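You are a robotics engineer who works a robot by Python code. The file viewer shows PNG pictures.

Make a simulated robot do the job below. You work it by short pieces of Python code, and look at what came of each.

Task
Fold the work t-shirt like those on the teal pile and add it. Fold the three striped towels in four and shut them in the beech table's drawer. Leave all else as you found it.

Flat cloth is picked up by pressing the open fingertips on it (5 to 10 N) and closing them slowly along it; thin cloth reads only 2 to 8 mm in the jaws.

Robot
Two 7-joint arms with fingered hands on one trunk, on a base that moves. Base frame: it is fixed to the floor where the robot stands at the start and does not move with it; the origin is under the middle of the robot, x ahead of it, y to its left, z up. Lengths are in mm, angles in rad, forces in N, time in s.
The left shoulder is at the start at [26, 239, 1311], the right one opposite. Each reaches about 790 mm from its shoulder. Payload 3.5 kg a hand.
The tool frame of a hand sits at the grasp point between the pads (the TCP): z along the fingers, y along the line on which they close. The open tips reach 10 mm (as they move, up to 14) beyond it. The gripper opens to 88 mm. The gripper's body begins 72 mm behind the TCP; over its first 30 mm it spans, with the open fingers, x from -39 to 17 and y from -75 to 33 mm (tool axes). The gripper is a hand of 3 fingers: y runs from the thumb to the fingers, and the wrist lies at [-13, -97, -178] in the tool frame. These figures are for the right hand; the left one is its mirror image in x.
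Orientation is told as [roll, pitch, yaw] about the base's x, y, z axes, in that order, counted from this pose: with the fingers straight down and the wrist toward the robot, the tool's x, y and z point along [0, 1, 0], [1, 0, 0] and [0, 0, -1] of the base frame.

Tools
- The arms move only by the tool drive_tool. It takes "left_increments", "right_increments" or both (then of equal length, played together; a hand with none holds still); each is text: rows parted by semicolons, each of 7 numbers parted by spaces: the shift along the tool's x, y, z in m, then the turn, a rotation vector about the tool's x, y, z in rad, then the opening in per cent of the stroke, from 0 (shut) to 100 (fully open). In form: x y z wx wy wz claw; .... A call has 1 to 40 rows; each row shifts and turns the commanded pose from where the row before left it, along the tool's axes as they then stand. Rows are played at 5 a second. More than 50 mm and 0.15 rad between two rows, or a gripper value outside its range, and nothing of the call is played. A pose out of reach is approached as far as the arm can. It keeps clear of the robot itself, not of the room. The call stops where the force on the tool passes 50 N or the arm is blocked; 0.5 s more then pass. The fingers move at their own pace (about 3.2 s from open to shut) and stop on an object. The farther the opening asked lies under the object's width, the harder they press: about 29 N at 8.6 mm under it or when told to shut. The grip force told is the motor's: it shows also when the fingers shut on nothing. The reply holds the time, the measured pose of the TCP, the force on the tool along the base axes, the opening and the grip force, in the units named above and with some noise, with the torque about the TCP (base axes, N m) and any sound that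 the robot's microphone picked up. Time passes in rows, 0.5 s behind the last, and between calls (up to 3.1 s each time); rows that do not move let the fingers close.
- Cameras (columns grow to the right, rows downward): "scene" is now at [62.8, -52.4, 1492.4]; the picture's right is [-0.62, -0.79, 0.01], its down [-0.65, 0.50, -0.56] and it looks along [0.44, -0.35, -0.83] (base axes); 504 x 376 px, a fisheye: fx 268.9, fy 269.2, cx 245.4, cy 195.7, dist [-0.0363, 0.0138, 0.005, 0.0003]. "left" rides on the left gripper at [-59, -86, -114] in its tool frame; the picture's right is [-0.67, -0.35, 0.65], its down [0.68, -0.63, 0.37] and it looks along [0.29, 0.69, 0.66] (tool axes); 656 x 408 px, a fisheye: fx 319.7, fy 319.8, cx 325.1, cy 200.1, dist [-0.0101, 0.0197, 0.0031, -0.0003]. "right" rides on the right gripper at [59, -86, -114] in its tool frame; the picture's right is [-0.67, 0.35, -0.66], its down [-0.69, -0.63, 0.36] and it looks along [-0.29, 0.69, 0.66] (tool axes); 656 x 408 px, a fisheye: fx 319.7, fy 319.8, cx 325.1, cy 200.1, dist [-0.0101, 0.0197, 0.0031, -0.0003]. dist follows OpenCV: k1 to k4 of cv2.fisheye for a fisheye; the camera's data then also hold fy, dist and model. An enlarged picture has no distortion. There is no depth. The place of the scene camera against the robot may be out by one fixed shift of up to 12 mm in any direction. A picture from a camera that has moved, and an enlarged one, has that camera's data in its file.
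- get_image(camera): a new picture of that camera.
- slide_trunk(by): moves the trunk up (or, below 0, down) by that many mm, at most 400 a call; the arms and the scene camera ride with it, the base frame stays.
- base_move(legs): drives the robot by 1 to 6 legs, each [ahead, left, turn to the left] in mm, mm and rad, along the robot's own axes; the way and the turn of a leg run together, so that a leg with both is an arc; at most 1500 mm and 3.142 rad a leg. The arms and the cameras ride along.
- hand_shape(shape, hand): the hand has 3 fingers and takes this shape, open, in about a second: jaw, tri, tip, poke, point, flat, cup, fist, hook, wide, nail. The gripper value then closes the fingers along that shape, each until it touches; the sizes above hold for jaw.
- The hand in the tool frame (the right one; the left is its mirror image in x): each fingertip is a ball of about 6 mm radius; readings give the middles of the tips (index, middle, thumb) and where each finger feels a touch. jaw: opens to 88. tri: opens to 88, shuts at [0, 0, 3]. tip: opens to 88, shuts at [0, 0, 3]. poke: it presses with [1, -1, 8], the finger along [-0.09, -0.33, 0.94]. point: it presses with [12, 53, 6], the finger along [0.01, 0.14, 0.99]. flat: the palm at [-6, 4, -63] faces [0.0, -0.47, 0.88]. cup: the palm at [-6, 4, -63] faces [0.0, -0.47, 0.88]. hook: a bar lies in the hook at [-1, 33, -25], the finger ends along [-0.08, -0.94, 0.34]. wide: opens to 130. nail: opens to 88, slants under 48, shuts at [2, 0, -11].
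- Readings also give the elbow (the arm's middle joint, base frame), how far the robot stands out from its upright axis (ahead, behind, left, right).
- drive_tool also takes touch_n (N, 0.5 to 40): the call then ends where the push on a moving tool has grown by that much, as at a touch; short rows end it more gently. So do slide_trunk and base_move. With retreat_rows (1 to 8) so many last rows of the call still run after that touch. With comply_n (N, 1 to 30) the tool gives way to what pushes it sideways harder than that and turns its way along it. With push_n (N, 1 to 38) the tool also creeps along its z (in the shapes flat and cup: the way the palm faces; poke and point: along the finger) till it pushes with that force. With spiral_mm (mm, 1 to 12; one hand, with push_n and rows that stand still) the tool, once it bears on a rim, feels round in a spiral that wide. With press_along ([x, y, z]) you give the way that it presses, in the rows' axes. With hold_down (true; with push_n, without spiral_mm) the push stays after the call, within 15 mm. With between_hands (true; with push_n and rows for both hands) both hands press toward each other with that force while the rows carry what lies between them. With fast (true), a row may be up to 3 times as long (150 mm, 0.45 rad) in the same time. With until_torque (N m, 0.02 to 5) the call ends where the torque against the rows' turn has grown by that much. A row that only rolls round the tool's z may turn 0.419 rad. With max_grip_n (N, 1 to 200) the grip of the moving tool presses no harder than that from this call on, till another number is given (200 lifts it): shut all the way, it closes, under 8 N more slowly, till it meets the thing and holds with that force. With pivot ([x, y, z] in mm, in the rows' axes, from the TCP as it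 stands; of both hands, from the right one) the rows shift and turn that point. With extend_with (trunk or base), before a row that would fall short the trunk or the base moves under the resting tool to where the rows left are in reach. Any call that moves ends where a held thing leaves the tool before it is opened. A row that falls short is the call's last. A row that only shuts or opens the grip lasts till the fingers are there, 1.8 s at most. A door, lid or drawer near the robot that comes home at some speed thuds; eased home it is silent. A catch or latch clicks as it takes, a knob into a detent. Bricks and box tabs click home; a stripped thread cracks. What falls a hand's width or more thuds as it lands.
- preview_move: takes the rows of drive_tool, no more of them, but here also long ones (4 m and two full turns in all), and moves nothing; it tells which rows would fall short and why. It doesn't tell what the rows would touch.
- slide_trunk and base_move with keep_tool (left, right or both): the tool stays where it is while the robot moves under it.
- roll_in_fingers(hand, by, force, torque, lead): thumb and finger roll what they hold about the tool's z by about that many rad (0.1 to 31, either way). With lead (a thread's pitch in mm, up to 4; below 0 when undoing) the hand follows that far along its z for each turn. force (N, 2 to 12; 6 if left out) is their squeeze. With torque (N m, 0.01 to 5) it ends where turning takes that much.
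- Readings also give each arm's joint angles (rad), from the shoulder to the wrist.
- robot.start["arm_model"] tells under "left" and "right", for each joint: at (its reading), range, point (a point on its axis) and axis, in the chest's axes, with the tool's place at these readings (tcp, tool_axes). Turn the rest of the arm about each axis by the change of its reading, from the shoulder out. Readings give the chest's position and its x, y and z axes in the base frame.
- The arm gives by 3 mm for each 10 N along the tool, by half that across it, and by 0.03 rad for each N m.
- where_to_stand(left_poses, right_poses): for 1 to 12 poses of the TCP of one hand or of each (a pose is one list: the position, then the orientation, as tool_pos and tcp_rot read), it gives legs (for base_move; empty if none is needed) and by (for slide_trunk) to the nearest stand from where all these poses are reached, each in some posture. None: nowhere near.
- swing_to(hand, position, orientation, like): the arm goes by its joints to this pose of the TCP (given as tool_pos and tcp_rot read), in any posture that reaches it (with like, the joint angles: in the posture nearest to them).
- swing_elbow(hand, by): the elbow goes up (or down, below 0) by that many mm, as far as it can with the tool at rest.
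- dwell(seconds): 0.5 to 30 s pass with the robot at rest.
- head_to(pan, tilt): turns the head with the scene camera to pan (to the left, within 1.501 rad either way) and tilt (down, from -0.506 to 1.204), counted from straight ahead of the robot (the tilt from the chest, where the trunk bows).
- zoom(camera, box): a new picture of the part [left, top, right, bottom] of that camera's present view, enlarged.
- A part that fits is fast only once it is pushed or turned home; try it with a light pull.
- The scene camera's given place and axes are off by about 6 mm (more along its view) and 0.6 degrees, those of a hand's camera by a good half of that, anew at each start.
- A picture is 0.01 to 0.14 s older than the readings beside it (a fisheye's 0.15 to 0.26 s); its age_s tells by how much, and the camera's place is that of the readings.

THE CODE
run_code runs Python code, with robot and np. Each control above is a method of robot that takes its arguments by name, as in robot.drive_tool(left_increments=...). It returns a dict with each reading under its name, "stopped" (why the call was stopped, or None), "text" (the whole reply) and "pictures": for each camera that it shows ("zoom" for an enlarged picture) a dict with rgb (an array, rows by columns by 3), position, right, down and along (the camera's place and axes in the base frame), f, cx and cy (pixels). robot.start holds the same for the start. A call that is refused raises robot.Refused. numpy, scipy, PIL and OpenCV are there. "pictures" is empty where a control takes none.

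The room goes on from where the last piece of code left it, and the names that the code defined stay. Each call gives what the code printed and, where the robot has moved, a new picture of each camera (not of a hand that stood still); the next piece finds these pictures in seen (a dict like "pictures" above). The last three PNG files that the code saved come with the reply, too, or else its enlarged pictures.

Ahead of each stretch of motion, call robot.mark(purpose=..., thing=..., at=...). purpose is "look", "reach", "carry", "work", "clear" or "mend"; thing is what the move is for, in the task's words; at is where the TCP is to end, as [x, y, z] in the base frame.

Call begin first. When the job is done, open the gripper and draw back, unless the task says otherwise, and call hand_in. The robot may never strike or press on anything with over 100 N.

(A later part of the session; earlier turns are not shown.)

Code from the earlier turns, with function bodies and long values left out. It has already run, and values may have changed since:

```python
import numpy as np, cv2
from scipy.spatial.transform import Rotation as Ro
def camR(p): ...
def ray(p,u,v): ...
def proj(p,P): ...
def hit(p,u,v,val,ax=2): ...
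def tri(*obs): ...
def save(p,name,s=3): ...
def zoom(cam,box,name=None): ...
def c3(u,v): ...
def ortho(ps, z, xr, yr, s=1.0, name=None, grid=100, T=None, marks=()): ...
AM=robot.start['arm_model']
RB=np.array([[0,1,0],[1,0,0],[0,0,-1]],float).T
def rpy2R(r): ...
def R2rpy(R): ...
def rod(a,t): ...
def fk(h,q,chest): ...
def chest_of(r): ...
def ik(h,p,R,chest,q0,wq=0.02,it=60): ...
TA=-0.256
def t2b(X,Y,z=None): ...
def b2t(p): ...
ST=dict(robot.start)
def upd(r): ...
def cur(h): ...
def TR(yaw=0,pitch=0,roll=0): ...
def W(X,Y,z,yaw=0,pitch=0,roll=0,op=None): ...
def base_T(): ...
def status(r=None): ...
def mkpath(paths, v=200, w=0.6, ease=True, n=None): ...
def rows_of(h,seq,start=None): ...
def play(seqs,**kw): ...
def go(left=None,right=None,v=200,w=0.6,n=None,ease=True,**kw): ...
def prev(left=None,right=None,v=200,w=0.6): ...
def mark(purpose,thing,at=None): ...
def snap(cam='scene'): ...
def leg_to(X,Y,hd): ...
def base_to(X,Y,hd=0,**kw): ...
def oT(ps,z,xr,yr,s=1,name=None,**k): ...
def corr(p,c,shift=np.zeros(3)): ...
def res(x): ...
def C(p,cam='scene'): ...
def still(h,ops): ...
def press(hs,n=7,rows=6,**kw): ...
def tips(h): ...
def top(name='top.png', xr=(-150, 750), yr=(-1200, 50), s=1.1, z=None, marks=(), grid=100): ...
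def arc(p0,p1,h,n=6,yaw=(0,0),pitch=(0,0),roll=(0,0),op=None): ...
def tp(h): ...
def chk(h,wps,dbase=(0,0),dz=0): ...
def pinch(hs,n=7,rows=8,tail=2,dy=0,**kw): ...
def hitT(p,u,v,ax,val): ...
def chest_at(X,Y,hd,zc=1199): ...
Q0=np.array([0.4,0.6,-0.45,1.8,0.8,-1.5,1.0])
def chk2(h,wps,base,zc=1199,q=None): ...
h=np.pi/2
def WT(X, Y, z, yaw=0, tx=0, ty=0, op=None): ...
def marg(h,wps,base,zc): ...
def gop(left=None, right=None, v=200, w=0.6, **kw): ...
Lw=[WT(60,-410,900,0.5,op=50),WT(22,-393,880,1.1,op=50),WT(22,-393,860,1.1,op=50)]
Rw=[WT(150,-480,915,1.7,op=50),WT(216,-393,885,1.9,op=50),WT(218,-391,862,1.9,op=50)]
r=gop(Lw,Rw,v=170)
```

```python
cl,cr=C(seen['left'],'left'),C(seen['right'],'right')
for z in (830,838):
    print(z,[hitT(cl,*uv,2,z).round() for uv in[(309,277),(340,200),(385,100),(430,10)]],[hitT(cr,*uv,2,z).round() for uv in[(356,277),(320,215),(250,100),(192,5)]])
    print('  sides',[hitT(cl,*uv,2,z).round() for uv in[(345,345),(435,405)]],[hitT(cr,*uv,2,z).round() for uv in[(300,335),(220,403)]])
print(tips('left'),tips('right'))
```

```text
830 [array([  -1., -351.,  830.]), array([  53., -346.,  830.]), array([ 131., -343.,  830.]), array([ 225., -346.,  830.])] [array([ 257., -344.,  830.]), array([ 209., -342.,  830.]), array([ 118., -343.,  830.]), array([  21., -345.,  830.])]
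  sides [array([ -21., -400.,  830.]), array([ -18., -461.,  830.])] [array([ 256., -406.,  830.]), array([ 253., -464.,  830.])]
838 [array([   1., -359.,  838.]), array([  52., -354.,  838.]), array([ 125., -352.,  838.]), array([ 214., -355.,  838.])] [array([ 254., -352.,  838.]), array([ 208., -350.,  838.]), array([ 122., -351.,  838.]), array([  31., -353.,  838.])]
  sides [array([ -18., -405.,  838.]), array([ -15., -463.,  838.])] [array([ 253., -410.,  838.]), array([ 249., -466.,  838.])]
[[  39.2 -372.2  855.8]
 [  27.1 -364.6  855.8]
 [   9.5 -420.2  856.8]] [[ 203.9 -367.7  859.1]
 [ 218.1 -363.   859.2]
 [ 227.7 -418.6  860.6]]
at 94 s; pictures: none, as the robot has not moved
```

```python
r=gop([WT(22,-388,843,1.1)],[WT(218,-387,845,1.9)],v=60)
r=press(['left','right'],8,10); status(r)
r=pinch(['left','right'],8,10,2); status(r)
mark('carry','work t-shirt',t2b(59,-790,875))
r=gop([WT(22,-392,865,1.05,0.1),WT(24,-415,925,0.9,0.3)],[WT(218,-392,865,1.87,0.1),WT(220,-415,925,1.8,0.3)],v=90); status(r)
```

```text
> left joints allow a turn about the tool's z of: [1.92, -0.349]
  > right joints allow a turn about the tool's z of: [1.571, -0.524]
L T [  21.2 -387.9  837.9] rpy [ 0.  -0.   1.1] F [0.5, -0.2, 6.2] w 43.5 g 0.0 q [ 0.54  0.15 -0.92  1.87  0.85 -2.61  2.52] el [-263. -317.  932.]
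R T [ 217.1 -386.1  836.5] rpy [0.   0.01 1.9 ] F [-0.2, -0.6, 7.5] w 43.8 g 0.1 q [ 0.86  0.31 -0.44  1.09  1.52 -1.51 -0.47] el [  99. -711. 1010.]
t 97.2 base [-287.158 -629.115    0.572] chest [-292. -629. 1199.] bow 0.09 trunk [-274.0, 181.0] out [600.0, 250.0, 310.0, 360.0]
  > left joints allow a turn about the tool's z of: [1.92, -0.349]
  > right joints allow a turn about the tool's z of: [1.571, -0.524]
L T [  22.  -387.4  835.1] rpy [ 0.  -0.   1.1] F [2.0, 2.1, 6.6] w 0.0 g 28.4 q [ 0.55  0.16 -0.92  1.86  0.84 -2.59  2.52] el [-264. -316.  933.]
R T [ 217.2 -386.5  834.2] rpy [0.  0.  1.9] F [-1.4, -1.4, 5.9] w 10.8 g 29.0 q [ 0.86  0.31 -0.43  1.09  1.52 -1.5  -0.48] el [  99. -712. 1009.]
t 104.0 base [-287.158 -629.115    0.572] chest [-292. -630. 1199.] bow 0.09 trunk [-274.0, 181.0] out [600.0, 250.0, 320.0, 360.0]
  > left joints allow a turn about the tool's z of: [6.283, 0.0]
  > right joints allow a turn about the tool's z of: [1.571, -3.665]
L T [  23.7 -415.4  923.2] rpy [ 0.18 -0.23  0.88] F [0.5, 2.1, -1.8] w 0.0 g 3.1 q [ 0.49 -0.09 -0.91  1.95  0.58 -2.88  2.2 ] el [-248. -390.  926.]
R T [ 220.9 -416.3  921.4] rpy [-0.07 -0.3   1.81] F [-0.1, -0.2, -2.5] w 10.1 g 29.1 q [ 0.67  0.45 -0.27  1.52  1.63 -1.43 -0.39] el [  94. -784.  986.]
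t 105.9 base [-287.184 -629.018    0.572] chest [-290. -629. 1198.] bow 0.09 trunk [-274.0, 181.0] out [570.0, 250.0, 300.0, 410.0]
at 106 s; pictures: scene, right, left
```

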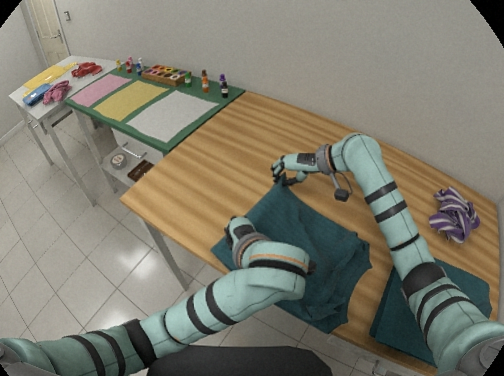

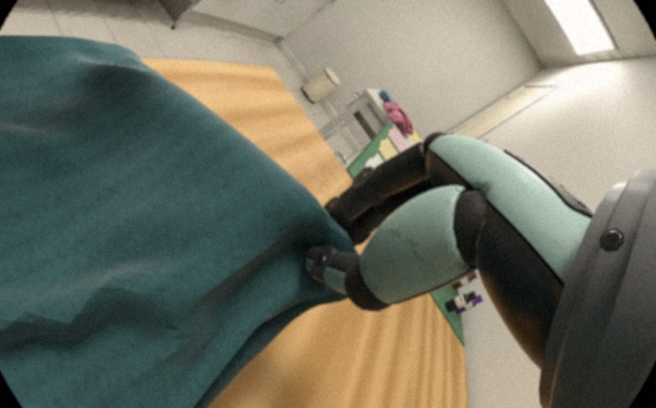

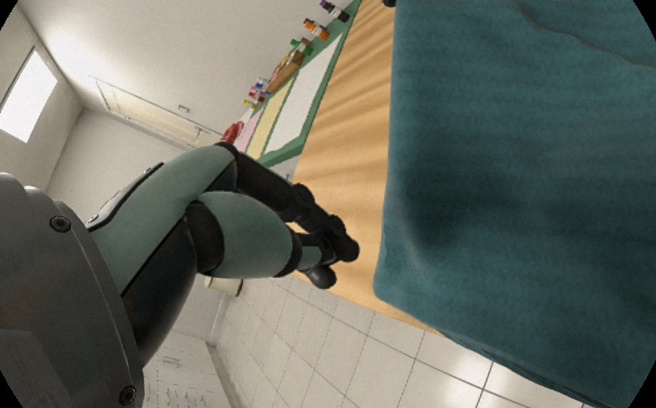

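```python
status(); print(ST['left_fingertips'],ST['right_fingertips'])
_=zoom('scene',[195,160,385,345],'z1.png'); _=zoom('left',[280,0,656,408],'z2.png')
cl=C(snap('left'),'left')
for z in (830,840):
    print(z,[hitT(cl,*uv,2,z).round() for uv in[(375,293),(385,200),(390,100),(470,345),(600,398)]])
_=top(xr=(-100,400),yr=(-900,-200),s=1.8)
```

```text
L T [  23.7 -415.4  923.2] rpy [ 0.18 -0.23  0.88] F [0.5, 2.1, -1.8] w 0.0 g 3.1 q [ 0.49 -0.09 -0.91  1.95  0.58 -2.88  2.2 ] el [-248. -390.  926.]
R T [ 220.9 -416.3  921.4] rpy [-0.07 -0.3   1.81] F [-0.1, -0.2, -2.5] w 10.1 g 29.1 q [ 0.67  0.45 -0.27  1.52  1.63 -1.43 -0.39] el [  94. -784.  986.]
t 105.9 base [-287.184 -629.018    0.572] chest [-290. -629. 1198.] bow 0.09 trunk [-274.0, 181.0] out [570.0, 250.0, 300.0, 410.0]
[[-8.2, 1.2, 2.9], [9.2, -3.1, -0.7], [1.7, 7.2, -0.1]] [[6.8, 10.6, 3.5], [-7.9, 11.2, 3.3], [1.2, -4.5, 0.2]]
830 [array([  11., -335.,  830.]), array([  96., -311.,  830.]), array([ 225., -270.,  830.]), array([  -3., -439.,  830.]), array([ -10., -522.,  830.])]
840 [array([  11., -347.,  840.]), array([  91., -324.,  840.]), array([ 213., -286.,  840.]), array([  -2., -445.,  840.]), array([  -8., -524.,  840.])]
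at 108 s; pictures: z1.png, z2.png, top.png
```

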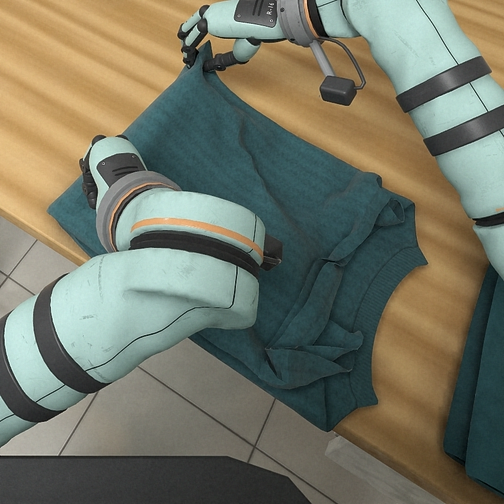

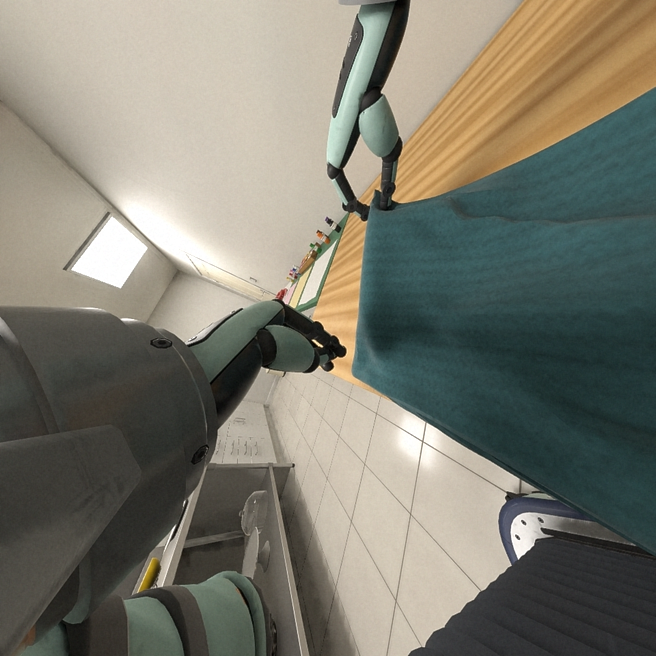

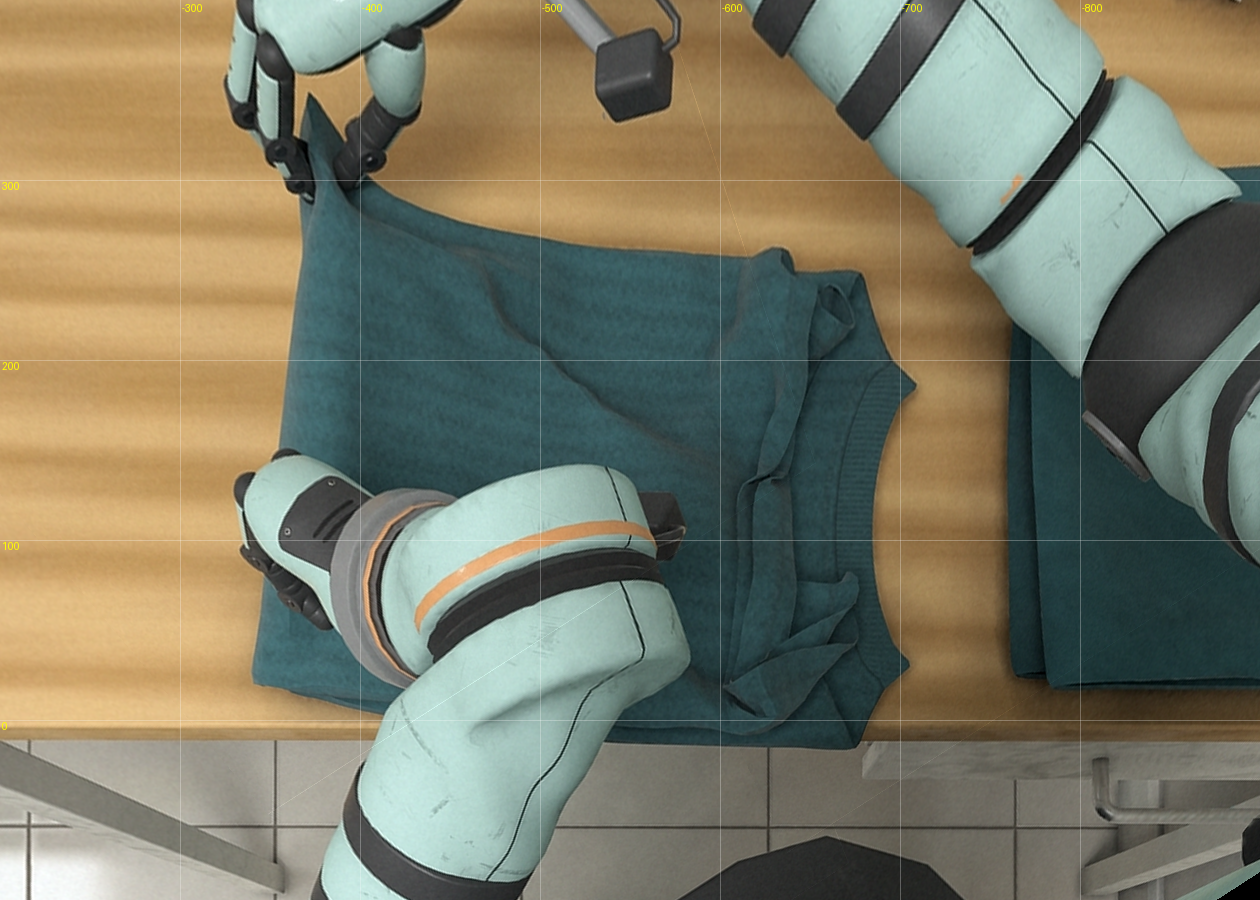

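```python
mark('mend','work t-shirt',t2b(38,-372,834))
r=gop([WT(30,-390,912,0.95,0.15,op=55),WT(38,-372,885,1.05,0,op=72),WT(38,-372,862,1.05,0,op=72)],None,v=45); status(r); print(tips('left'))
```

```text
> left joints allow a turn about the tool's z of: [5.934, -0.175]
L T [  38.4 -371.8  862.1] rpy [0.   0.   1.05] F [0.3, 0.9, 1.8] w 64.3 g 0.1 q [ 0.51  0.08 -0.76  1.88  0.7  -2.53  2.23] el [-262. -337.  927.]
R T [ 220.7 -415.9  920.9] rpy [-0.07 -0.29  1.81] F [0.3, -0.6, -2.2] w 10.1 g 29.1 q [ 0.67  0.45 -0.27  1.52  1.63 -1.42 -0.39] el [  94. -784.  985.]
t 110.5 base [-287.158 -629.115    0.572] chest [-290. -629. 1198.] bow 0.09 trunk [-274.0, 181.0] out [570.0, 250.0, 310.0, 410.0]
[[  61.8 -342.1  858.4]
 [  48.7 -334.3  859.2]
 [  18.9 -404.6  859.4]]
at 111 s; pictures: scene, left
```

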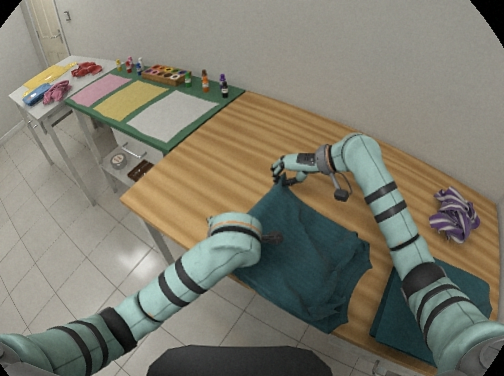

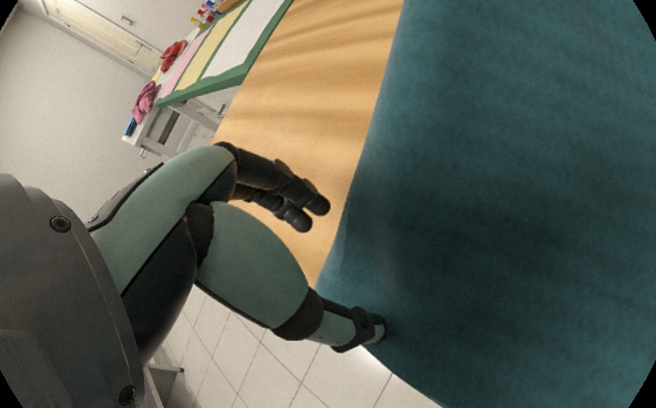

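```python
r=gop([WT(43,-374,840,1.05,0,op=72)],None,v=50)
r=press(['left'],7,8); status(r); print(tips('left'))
r=pinch(['left'],6,13,2); status(r); print(tips('left'))
```

```text
> left joints allow a turn about the tool's z of: [5.934, -0.349]
L T [  42.4 -374.1  836. ] rpy [-0.    0.01  1.05] F [-1.3, -0.6, 6.0] w 64.1 g 0.1 q [ 0.53  0.12 -0.83  1.81  0.68 -2.41  2.26] el [-262. -323.  931.]
R T [ 220.5 -416.   920.9] rpy [-0.07 -0.29  1.81] F [0.2, -0.6, -2.3] w 10.1 g 29.0 q [ 0.67  0.45 -0.27  1.52  1.63 -1.42 -0.4 ] el [  94. -784.  986.]
t 113.6 base [-287.158 -629.115    0.572] chest [-291. -629. 1198.] bow 0.09 trunk [-274.0, 181.0] out [570.0, 250.0, 310.0, 410.0]
[[  65.8 -344.4  832.1]
 [  52.7 -336.6  832.9]
 [  23.  -408.6  834. ]]
  > left joints allow a turn about the tool's z of: [5.934, -0.349]
L T [  42.8 -373.4  835.1] rpy [0.   0.   1.05] F [0.4, -0.2, 7.1] w 7.8 g 29.0 q [ 0.54  0.13 -0.84  1.81  0.67 -2.4   2.25] el [-261. -322.  931.]
R T [ 220.4 -415.9  921. ] rpy [-0.07 -0.29  1.81] F [0.3, -1.0, -1.6] w 10.1 g 29.2 q [ 0.67  0.45 -0.27  1.52  1.63 -1.42 -0.4 ] el [  94. -784.  986.]
t 118.7 base [-287.184 -629.018    0.572] chest [-291. -629. 1198.] bow 0.09 trunk [-274.0, 181.0] out [570.0, 250.0, 310.0, 410.0]
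[[  52.5 -366.6  831.4]
 [  39.3 -359.4  832. ]
 [  42.1 -378.2  835.1]]
at 119 s; pictures: scene, left
```

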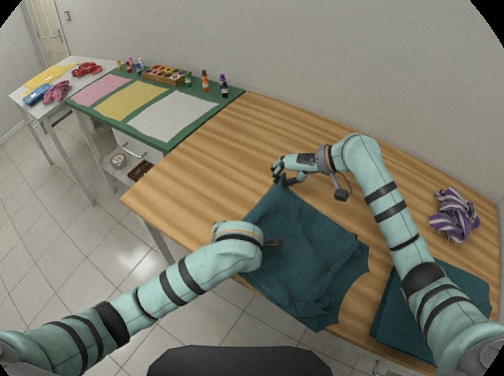

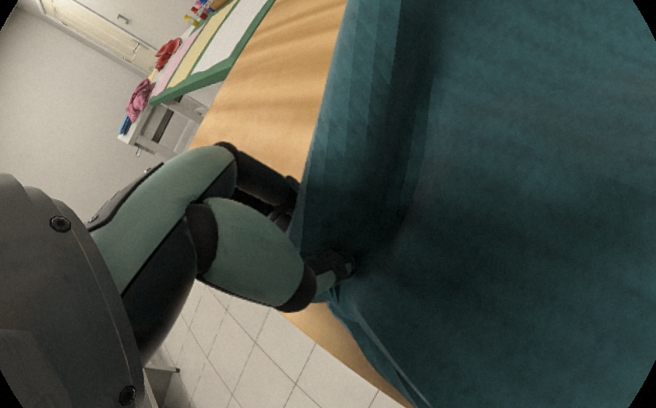

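```python
def pair(X,Y,z,phi,d=200,tilt=0,dl=0,dr=0,op=None):
    lf=np.array([-np.sin(phi),np.cos(phi)]); t=-tilt*lf
    return (WT(X+d/2*lf[0],Y+d/2*lf[1],z,phi+dl,t[0],t[1],op),WT(X-d/2*lf[0],Y-d/2*lf[1],z,phi+dr,t[0],t[1],op))
def gopair(ps,**kw): return gop([p[0] for p in ps],[p[1] for p in ps],**kw)
mark('carry','work t-shirt',t2b(59,-790,875))
a=pair(140,-420,950,1.45,200,0.3,-0.6,0.3)
r=gop([WT(43,-378,870,1.0,0.1),a[0]],[WT(224,-420,930,1.8,0.3),a[1]],v=90); status(r)
if ST['left_gripper_width']>2 and ST['right_gripper_width']>2:
    r=upd(robot.slide_trunk(by=110)); status(r)
```

```text
> left joints allow a turn about the tool's z of: [6.283, 0.0]
  > right joints allow a turn about the tool's z of: [1.745, -3.84]
L T [  40.9 -409.   947.5] rpy [ 0.18 -0.25  0.83] F [0.9, 1.3, -2.7] w 6.9 g 29.2 q [ 0.56 -0.09 -0.87  1.96  0.6  -2.86  2.13] el [-230. -380.  937.]
R T [ 239.3 -432.1  949.9] rpy [-0.09 -0.29  1.77] F [-1.1, -1.7, -2.1] w 7.1 g 28.9 q [ 0.69  0.52 -0.25  1.58  1.64 -1.44 -0.32] el [ 106. -796.  998.]
t 120.8 base [-287.184 -629.018    0.572] chest [-290. -630. 1199.] bow 0.09 trunk [-274.0, 181.0] out [580.0, 250.0, 300.0, 430.0]
L T [  41.1 -408.7 1056.7] rpy [ 0.18 -0.24  0.82] F [0.2, 0.1, -1.0] w 6.9 g 29.0 q [ 0.59 -0.03 -0.89  1.9   0.75 -2.85  2.23] el [-233. -363. 1066.]
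R T [ 240.3 -431.7 1058.7] rpy [-0.09 -0.29  1.77] F [-0.2, -1.4, -1.9] w 6.2 g 28.9 q [ 0.75  0.65 -0.52  1.45  1.76 -1.18 -0.43] el [ 119. -819. 1156.]
t 122.8 base [-287.28  -629.043    0.572] chest [-309. -641. 1310.] bow 0.02 trunk [-384.0, 71.0] out [580.0, 250.0, 300.0, 460.0]
at 123 s; pictures: scene, right, left
```

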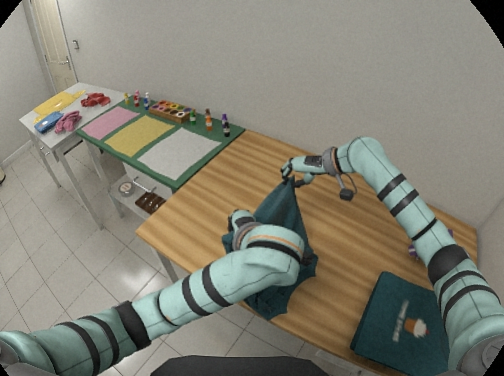

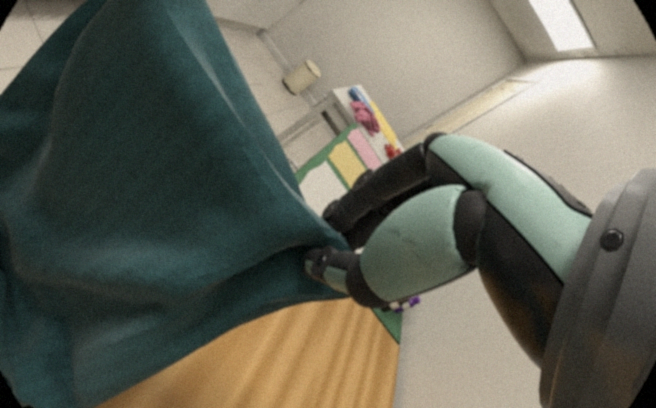

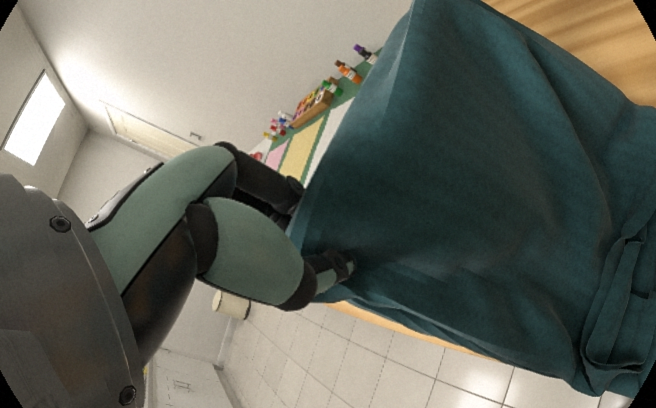

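```python
ps=[pair(135,-440,1130,1.35,196,0.5,-0.55,0.3),pair(130,-430,1205,1.0,196,0.7,-0.45,0.35),pair(115,-380,1238,0.4,196,0.8,-0.4,0.45)]
r=gopair(ps,v=130,w=0.5); status(r)
```

```text
> left joints allow a turn about the tool's z of: [0.873, -1.745]
  > right joints allow a turn about the tool's z of: [1.047, -5.585]
L T [  73.1 -289.2 1239.1] rpy [ 0.38 -0.73 -0.14] F [1.1, 1.5, -1.6] w 5.7 g 28.9 q [ 0.96  0.98 -0.85  2.32  0.51 -1.28  1.3 ] el [-324. -127. 1242.]
R T [ 151.6 -468.7 1239. ] rpy [-0.43 -0.7   1.01] F [3.9, -2.9, -3.2] w 5.7 g 28.9 q [ 0.61  0.35 -0.49  2.41  0.42 -1.92  0.93] el [  59. -770. 1089.]
t 127.3 base [-287.184 -629.018    0.572] chest [-310. -640. 1309.] bow 0.02 trunk [-384.0, 71.0] out [510.0, 250.0, 510.0, 380.0]
at 127 s; pictures: scene, right, left
```

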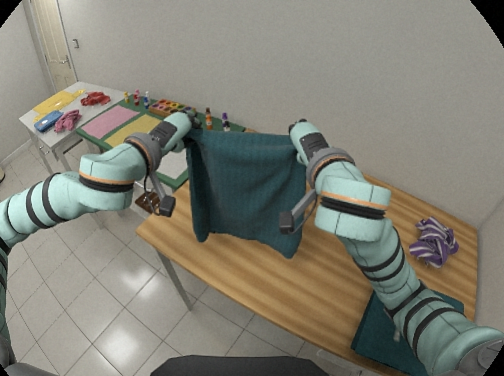

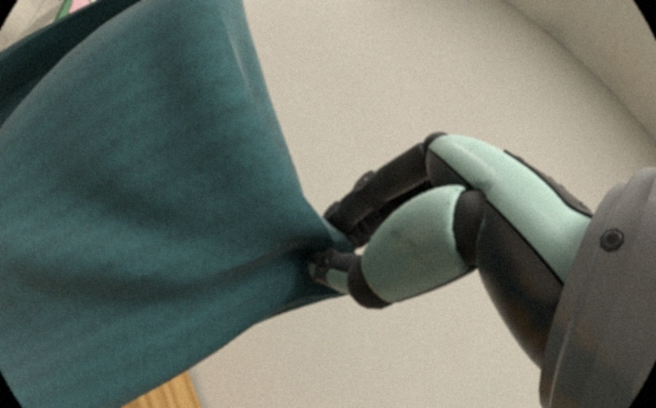

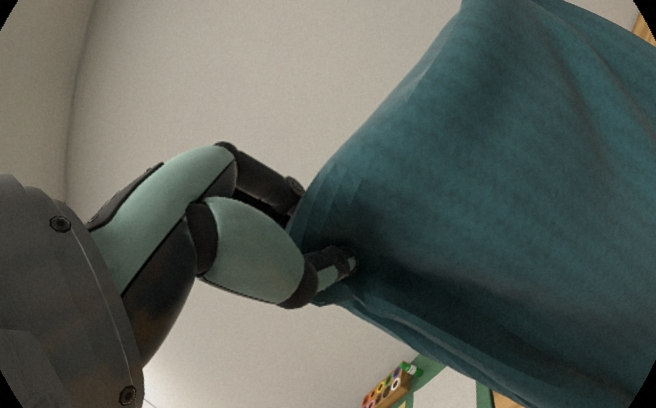

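```python
z=zoom('scene',[165,105,325,275],'z1.png')
p=C(snap())
# bottom of the packet, on the vertical plane through the hands
a,b=cur('left')[0],cur('right')[0]; n=np.cross(b-a,[0,0,1]); n/=np.linalg.norm(n)
for uv in[(201,242),(245,240),(290,258)]:
    d=ray(p,*uv); print(b2t(p['position']+d*((a-p['position'])@n)/(d@n)).round())
r=base_to(-270,-590,-0.9); status(r)
```

```text
[  63. -266.  892.]
[ 113. -380.  934.]
[ 163. -495.  871.]
L T [ 112.5 -900.1 1239.1] rpy [ 0.38 -0.73 -1.56] F [1.2, 0.3, -0.6] w 4.9 g 29.4 q [ 0.96  0.98 -0.85  2.31  0.51 -1.28  1.3 ] el [ 216. -483. 1242.]
R T [  -54.  -1003.3  1239.1] rpy [-0.43 -0.7  -0.42] F [-1.3, -3.7, -3.9] w 4.3 g 29.0 q [ 0.61  0.35 -0.49  2.41  0.41 -1.92  0.93] el [-365. -955. 1089.]
t 132.6 base [-277.794 -587.487   -0.853] chest [-290. -571. 1309.] bow 0.02 trunk [-383.0, 71.0] out [510.0, 250.0, 510.0, 380.0]
at 133 s; pictures: scene, right, left, z1.png
```

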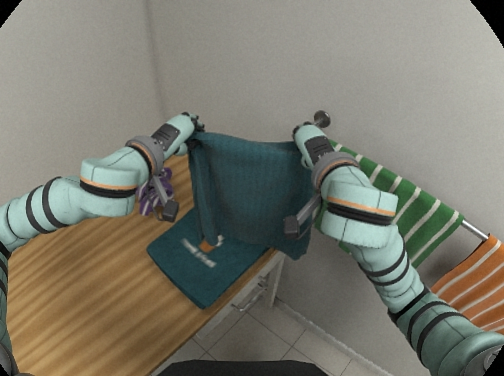

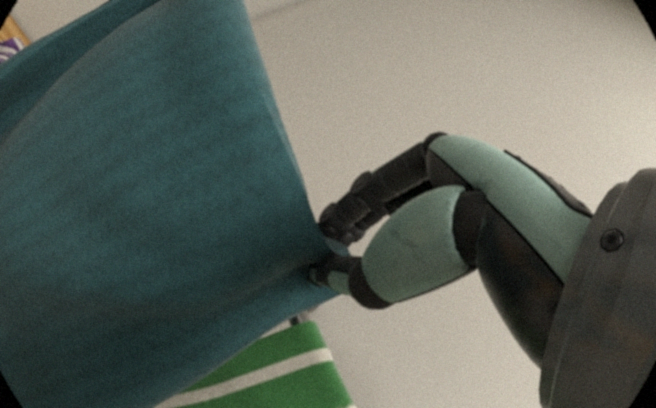

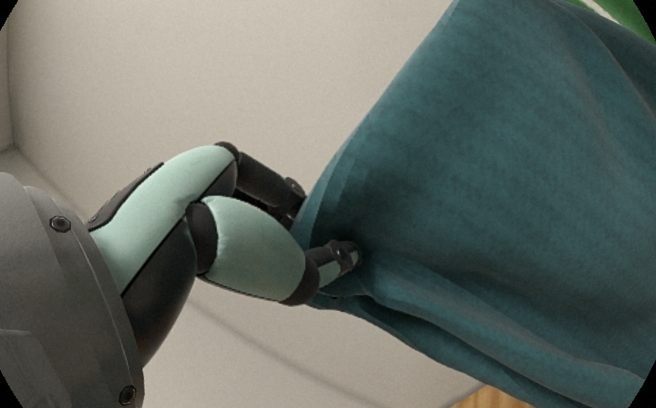

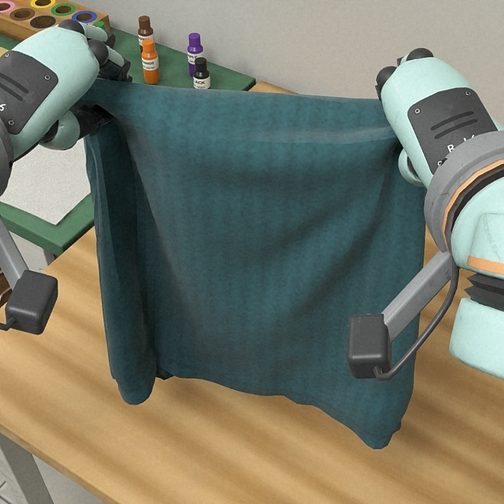

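```python
def feasible(L,R,v=130,w=0.5):
    paths={h:x for h,x in(('left',L),('right',R)) if x}
    seqs=mkpath(paths,v,w); N=len(next(iter(seqs.values())))
    s2=seqs if N<=40 else {h:[s[i] for i in np.linspace(0,N-1,40).round().astype(int)] for h,s in seqs.items()}
    t=robot.preview_move(**{h+'_increments':'; '.join(rows_of(h,s)) for h,s in s2.items()})['text']
    return 'every row is in reach' in t,N,t.split('\nleft fingertips')[0].split('\nright fingertips')[0]
def drape(dl,dr,tl,Y0):
    return [pair(125,-1015,1240,-1.3,194,0.85,dl,0.55),pair(158,Y0,1220,-h,194,0.95,dl,dr-.15),pair(158,Y0+14,1178,-h,194,0.9,dl,dr-.15),
            pair(158,-1000,1075,-h,194,0.7,dl,dr-.1),pair(158,-900,975,-h,194,(0.7+tl)/2,dl,dr),pair(158,-830,905,-h,194,tl,dl,dr),pair(158,-792,874,-h,194,tl,dl,dr)]
h=np.pi/2
for opt in[(-0.35,0.8,0.5,-1110),(-0.25,0.9,0.4,-1105),(-0.15,1.0,0.4,-1100)]:
    ps=drape(*opt); ok,N,t=feasible([p[0] for p in ps],[p[1] for p in ps],150); print(opt,ok,N,t)
    if ok: break
if ok:
    r=gopair(ps,v=150,w=0.5); status(r)
```

```text
(-0.35, 0.8, 0.5, -1110) False 26 left hand would fall short: row 10 (row 10: the arm is stretched; short by 4.0 mm and 0.0 rad; another posture of the arm reaches the last pose; with extend_with the robot looks for a place from which the rows are in reach)
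(-0.25, 0.9, 0.4, -1105) True 26 every row is in reach
  > left joints allow a turn about the tool's z of: [4.189, -2.094]
  > right joints allow a turn about the tool's z of: [0.0, -2.443]
L T [ 255.9 -792.6  876.7] rpy [ 0.11 -0.39 -1.84] F [0.7, -3.6, 6.5] w 4.3 g 28.9 q [ 0.86  1.01 -1.58  1.22  0.27  0.5   0.57] el [ 208. -453. 1210.]
R T [  61.9 -793.   877.3] rpy [-0.32 -0.25 -0.63] F [-2.9, -8.0, 7.8] w 4.2 g 29.2 q [ 0.79 -0.14 -1.49  1.22  0.4  -1.87  1.99] el [-244. -844. 1094.]
t 139.5 base [-277.769 -587.584   -0.853] chest [-290. -571. 1310.] bow 0.02 trunk [-383.0, 71.0] out [530.0, 250.0, 520.0, 310.0]
at 139 s; pictures: scene, right, left
```

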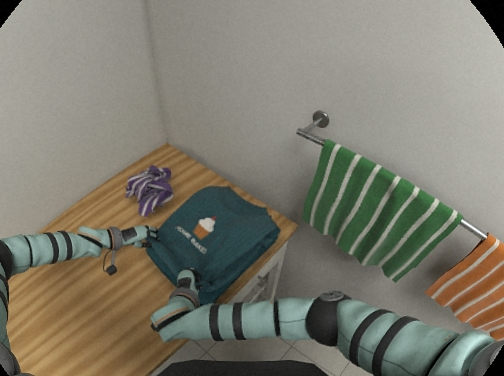

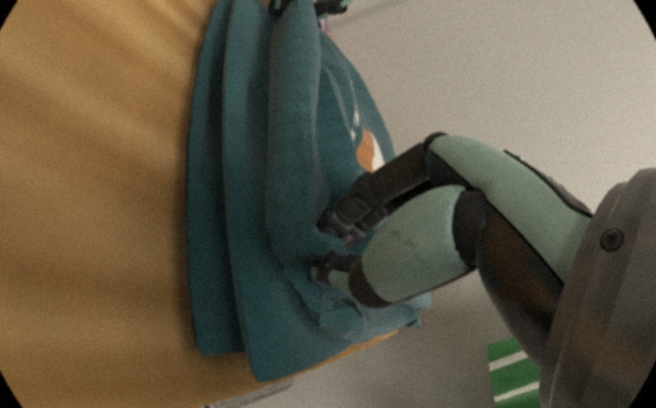

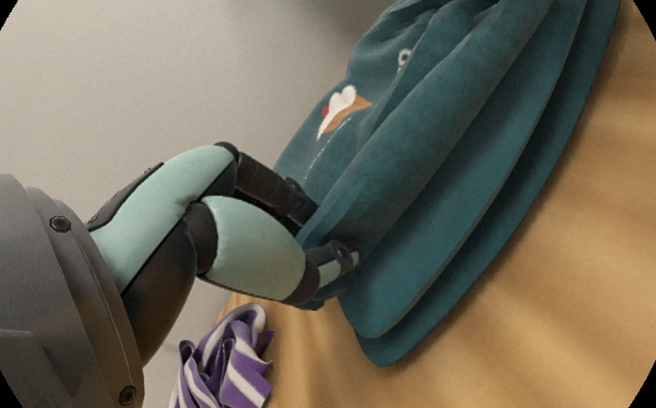

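```python
_=zoom('scene',[135,170,295,320],'z1.png')
_=top(xr=(-60,380),yr=(-1200,-680),s=2,z=872,grid=50)
print(tips('left'),tips('right'))
```

```text
[[ 248.9 -804.2  877. ]
 [ 263.  -801.   879.2]
 [ 249.8 -789.4  874.1]] [[  69.6 -794.1  875. ]
 [  67.  -804.8  878.3]
 [  55.9 -793.   875.7]]
at 141 s; pictures: z1.png, top.png
```

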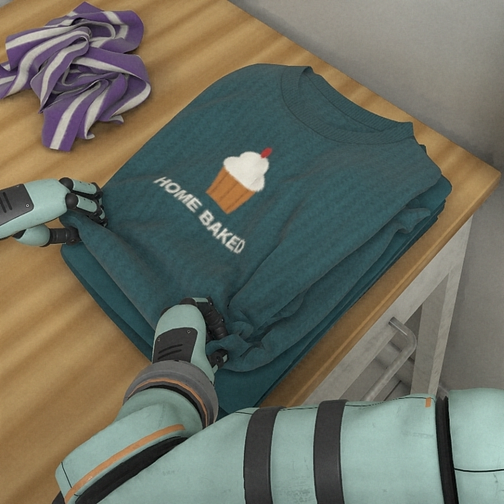

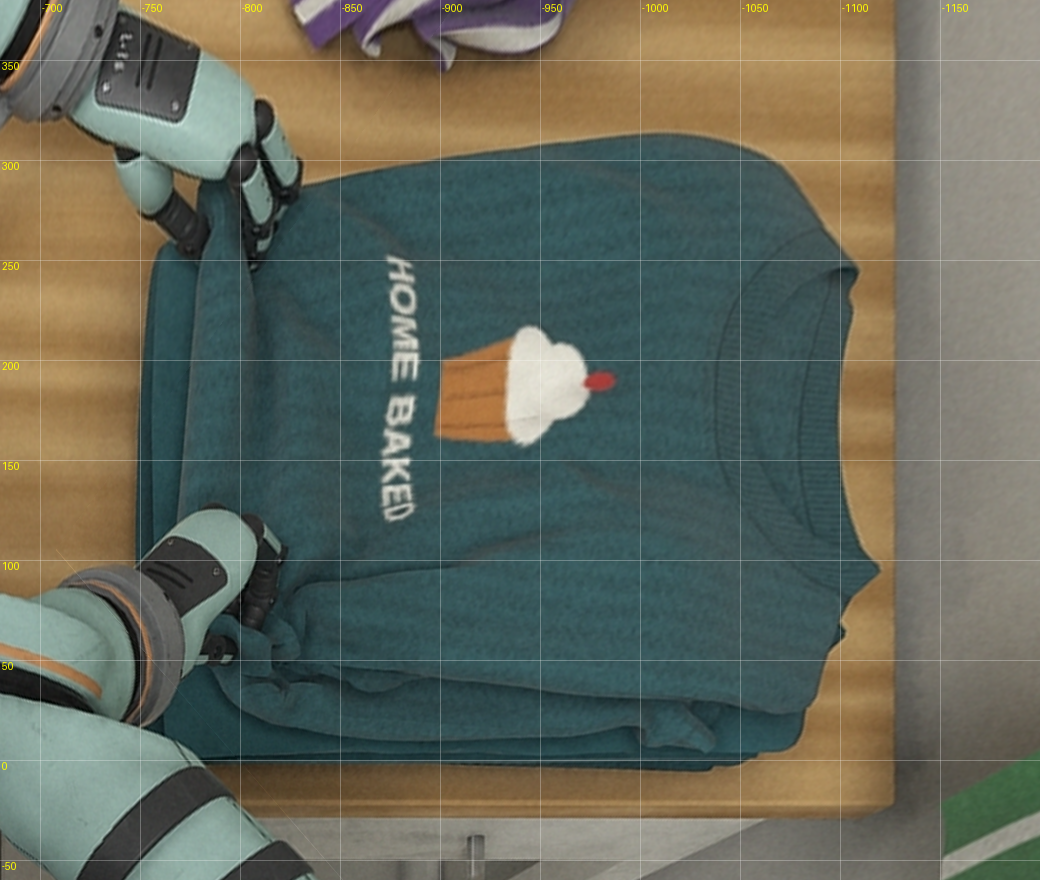

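```python
def rel(h,d=(0,0,0),op=None,R=None):
    p,Q=cur(h); return (t2b(*(b2t(p)+np.array(d))),Q if R is None else R,op)
for dy in (10,5,0):
    L=[rel('left',(-10,dy,9))]; R=[rel('right',(-16,dy,9))]
    ok,N,t=feasible(L,R,50); print(dy,ok,t)
    if ok: break
r=gop(L,R,v=40); status(r)
mark('clear','work t-shirt',t2b(60,-790,960))
r=go([rel('left',(0,6,2),35)],[rel('right',(0,0,2),35)],n=6)
L=[rel('left',(0,14,25),45),WT(270,-740,985,-1.5,-.3,op=45)]; R=[rel('right',(-2,0,28),45),WT(70,-810,985,-0.3,-.25,op=45)]
print(feasible(L,R,120))
r=gop(L,R,v=120); status(r)
_=zoom('scene',[135,170,295,320],'z1.png')
_=top(xr=(-60,380),yr=(-1200,-680),s=2,z=880,grid=50)
```

```text
10 True every row is in reach
  > left joints allow a turn about the tool's z of: [4.189, -2.094]
  > right joints allow a turn about the tool's z of: [0.175, -2.618]
L T [ 246.2 -782.8  883.6] rpy [ 0.11 -0.39 -1.84] F [1.9, 1.6, 0.0] w 4.3 g 29.1 q [ 0.84  1.06 -1.56  1.33  0.3   0.44  0.56] el [ 210. -438. 1217.]
R T [  46.5 -781.2  883.6] rpy [-0.32 -0.24 -0.63] F [-0.1, -3.7, -2.2] w 4.1 g 28.9 q [ 0.79 -0.1  -1.51  1.33  0.46 -1.98  2.05] el [-250. -852. 1092.]
t 142.6 base [-277.794 -587.487   -0.853] chest [-288. -569. 1309.] bow 0.02 trunk [-383.0, 71.0] out [520.0, 250.0, 540.0, 310.0]
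(True, 7, 'every row is in reach')
  > left joints allow a turn about the tool's z of: [4.712, -2.793]
  > right joints allow a turn about the tool's z of: [0.873, -2.443]
L T [ 270.7 -739.5  985.6] rpy [-0.03 -0.3  -1.49] F [0.3, 0.9, -2.9] w 38.6 g 0.1 q [ 0.99  1.42 -1.59  1.76  0.54  0.09  0.86] el [ 217. -376. 1309.]
R T [  70.4 -809.1  985.6] rpy [-0.24 -0.08 -0.3 ] F [-2.3, -0.4, -4.0] w 38.4 g 0.0 q [ 1.07  0.15 -1.35  1.68  0.83 -1.78  1.64] el [-239. -942. 1164.]
t 147.1 base [-277.794 -587.487   -0.853] chest [-288. -570. 1309.] bow 0.02 trunk [-383.0, 71.0] out [520.0, 250.0, 580.0, 300.0]
at 147 s; pictures: scene, right, left, z1.png, top.png
```

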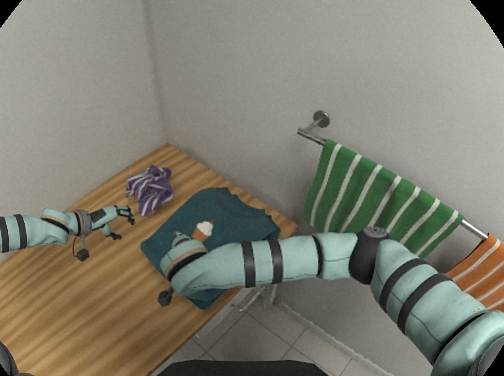

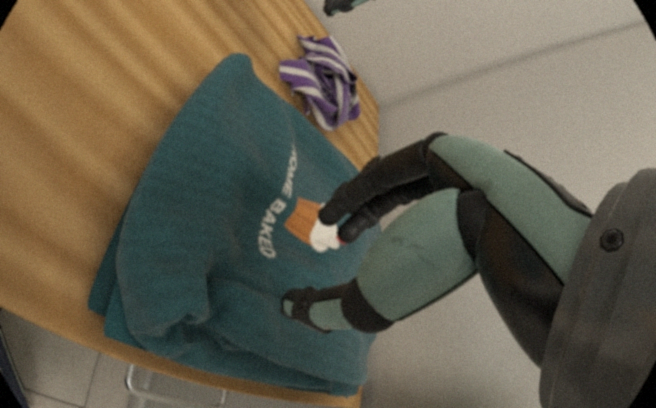

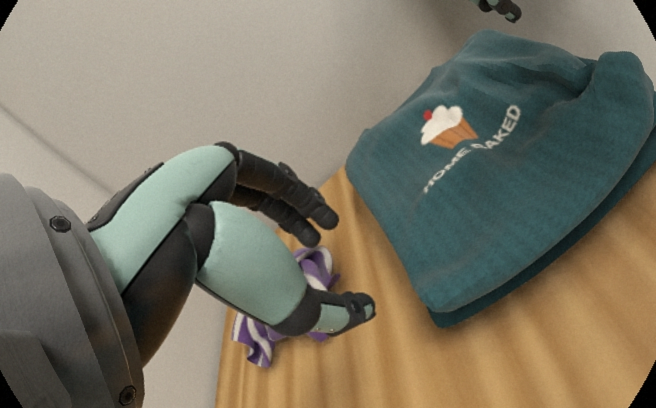

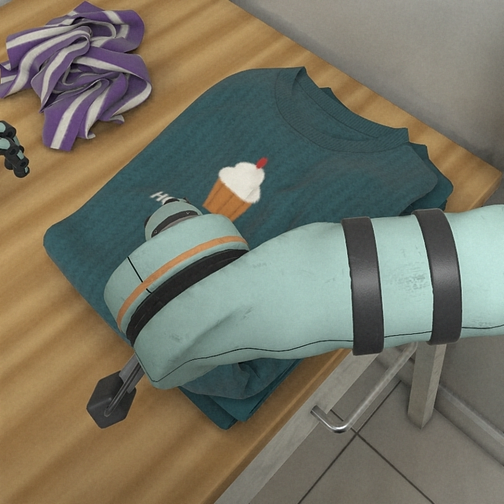

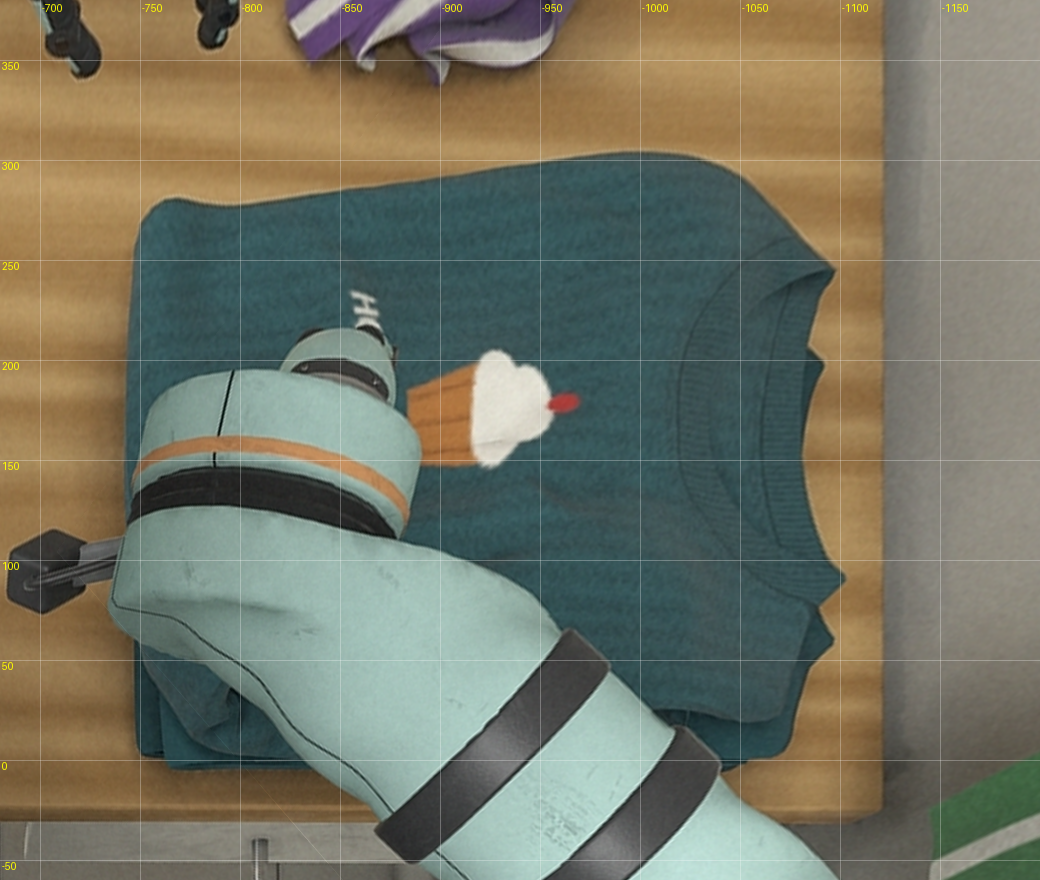

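```python
za=zoom('right',[70,170,330,400],'z1.png'); zb=zoom('left',[420,10,656,220],'z2.png')
oT([C(snap('right'),'right'),C(za,'right')],880,(-60,380),(-1150,-680),2,'z3.png',grid=50);
```

```text
at 147 s; pictures: z1.png, z2.png, z3.png
```

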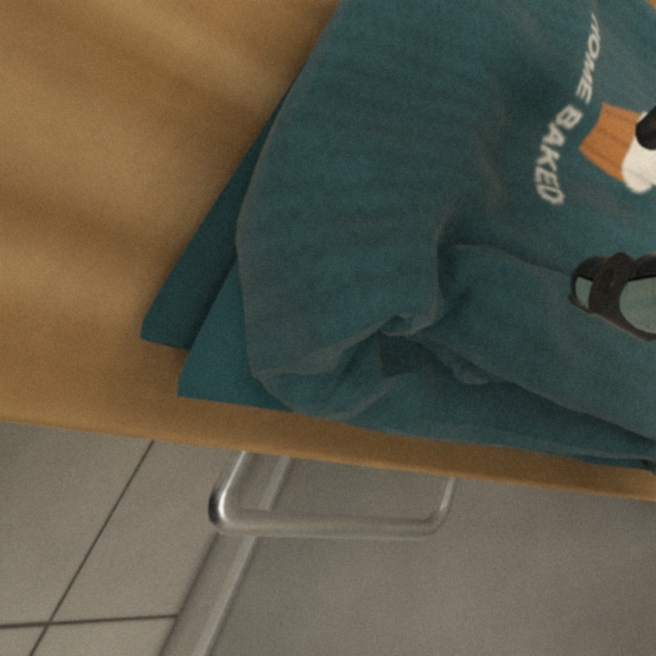

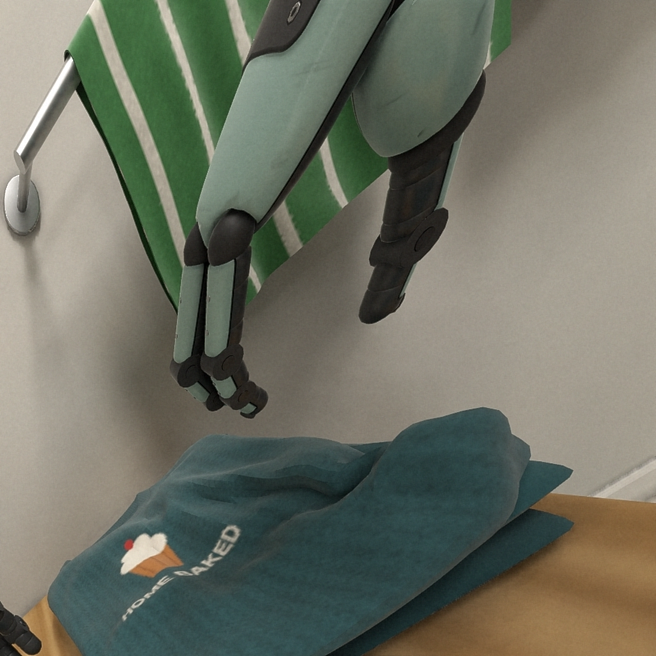

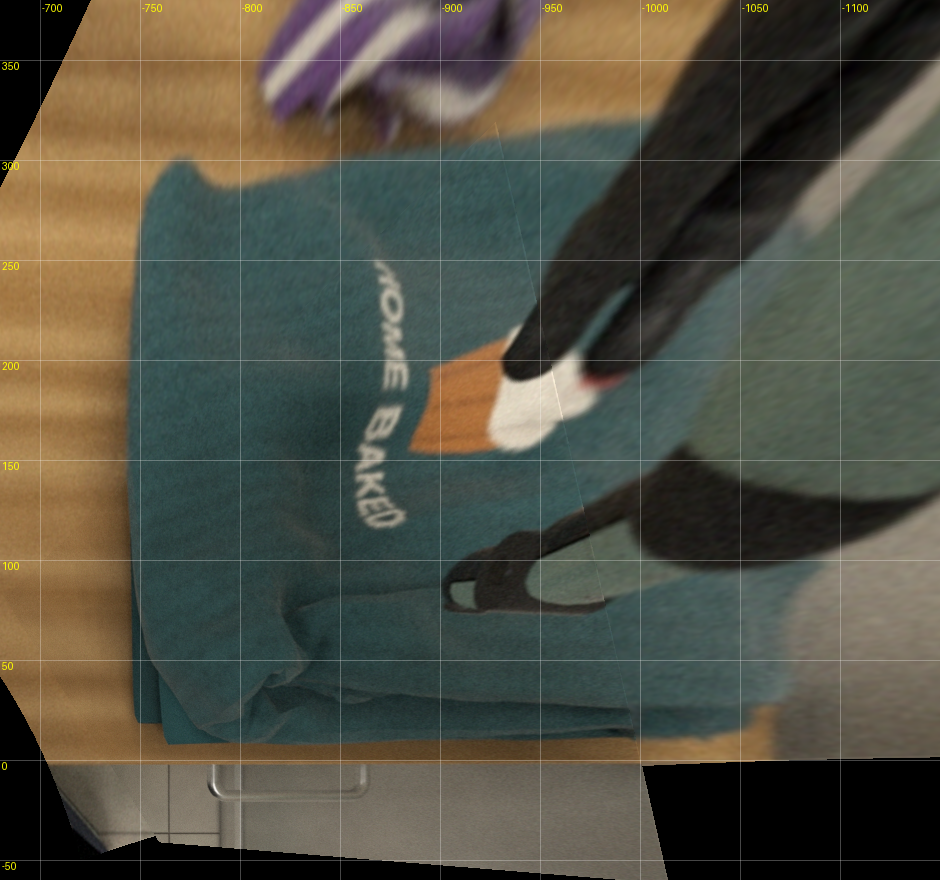

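```python
mark('work','work t-shirt',t2b(30,-768,888))
R=[WT(50,-802,935,0,0,op=22),WT(48,-800,897,0,0,op=20),WT(44,-792,888,0,0,op=20),WT(31,-768,887,0,0,op=20),WT(28,-762,900,0,0,op=20),WT(40,-765,960,0,0,op=30)]
print(feasible(None,R,70))
r=gop(None,R,v=70); status(r)
za=zoom('right',[70,100,420,408],'z1.png'); zb=zoom('left',[340,10,656,330],'z2.png')
```

```text
(True, 17, 'every row is in reach')
  > right joints allow a turn about the tool's z of: [1.047, -2.443]
L T [ 270.7 -739.8  985.4] rpy [-0.02 -0.3  -1.49] F [0.3, 0.7, -2.9] w 38.6 g 0.0 q [ 0.99  1.42 -1.59  1.76  0.54  0.09  0.86] el [ 217. -376. 1309.]
R T [  39.6 -765.7  959.9] rpy [0. 0. 0.] F [-1.5, 0.8, -3.0] w 26.3 g 0.1 q [ 1.02  0.28 -1.38  1.78  0.88 -1.33  1.31] el [-273. -970. 1159.]
t 150.7 base [-277.697 -587.462   -0.853] chest [-288. -570. 1309.] bow 0.02 trunk [-383.0, 71.0] out [520.0, 250.0, 580.0, 320.0]
at 151 s; pictures: scene, right, z1.png, z2.png
```

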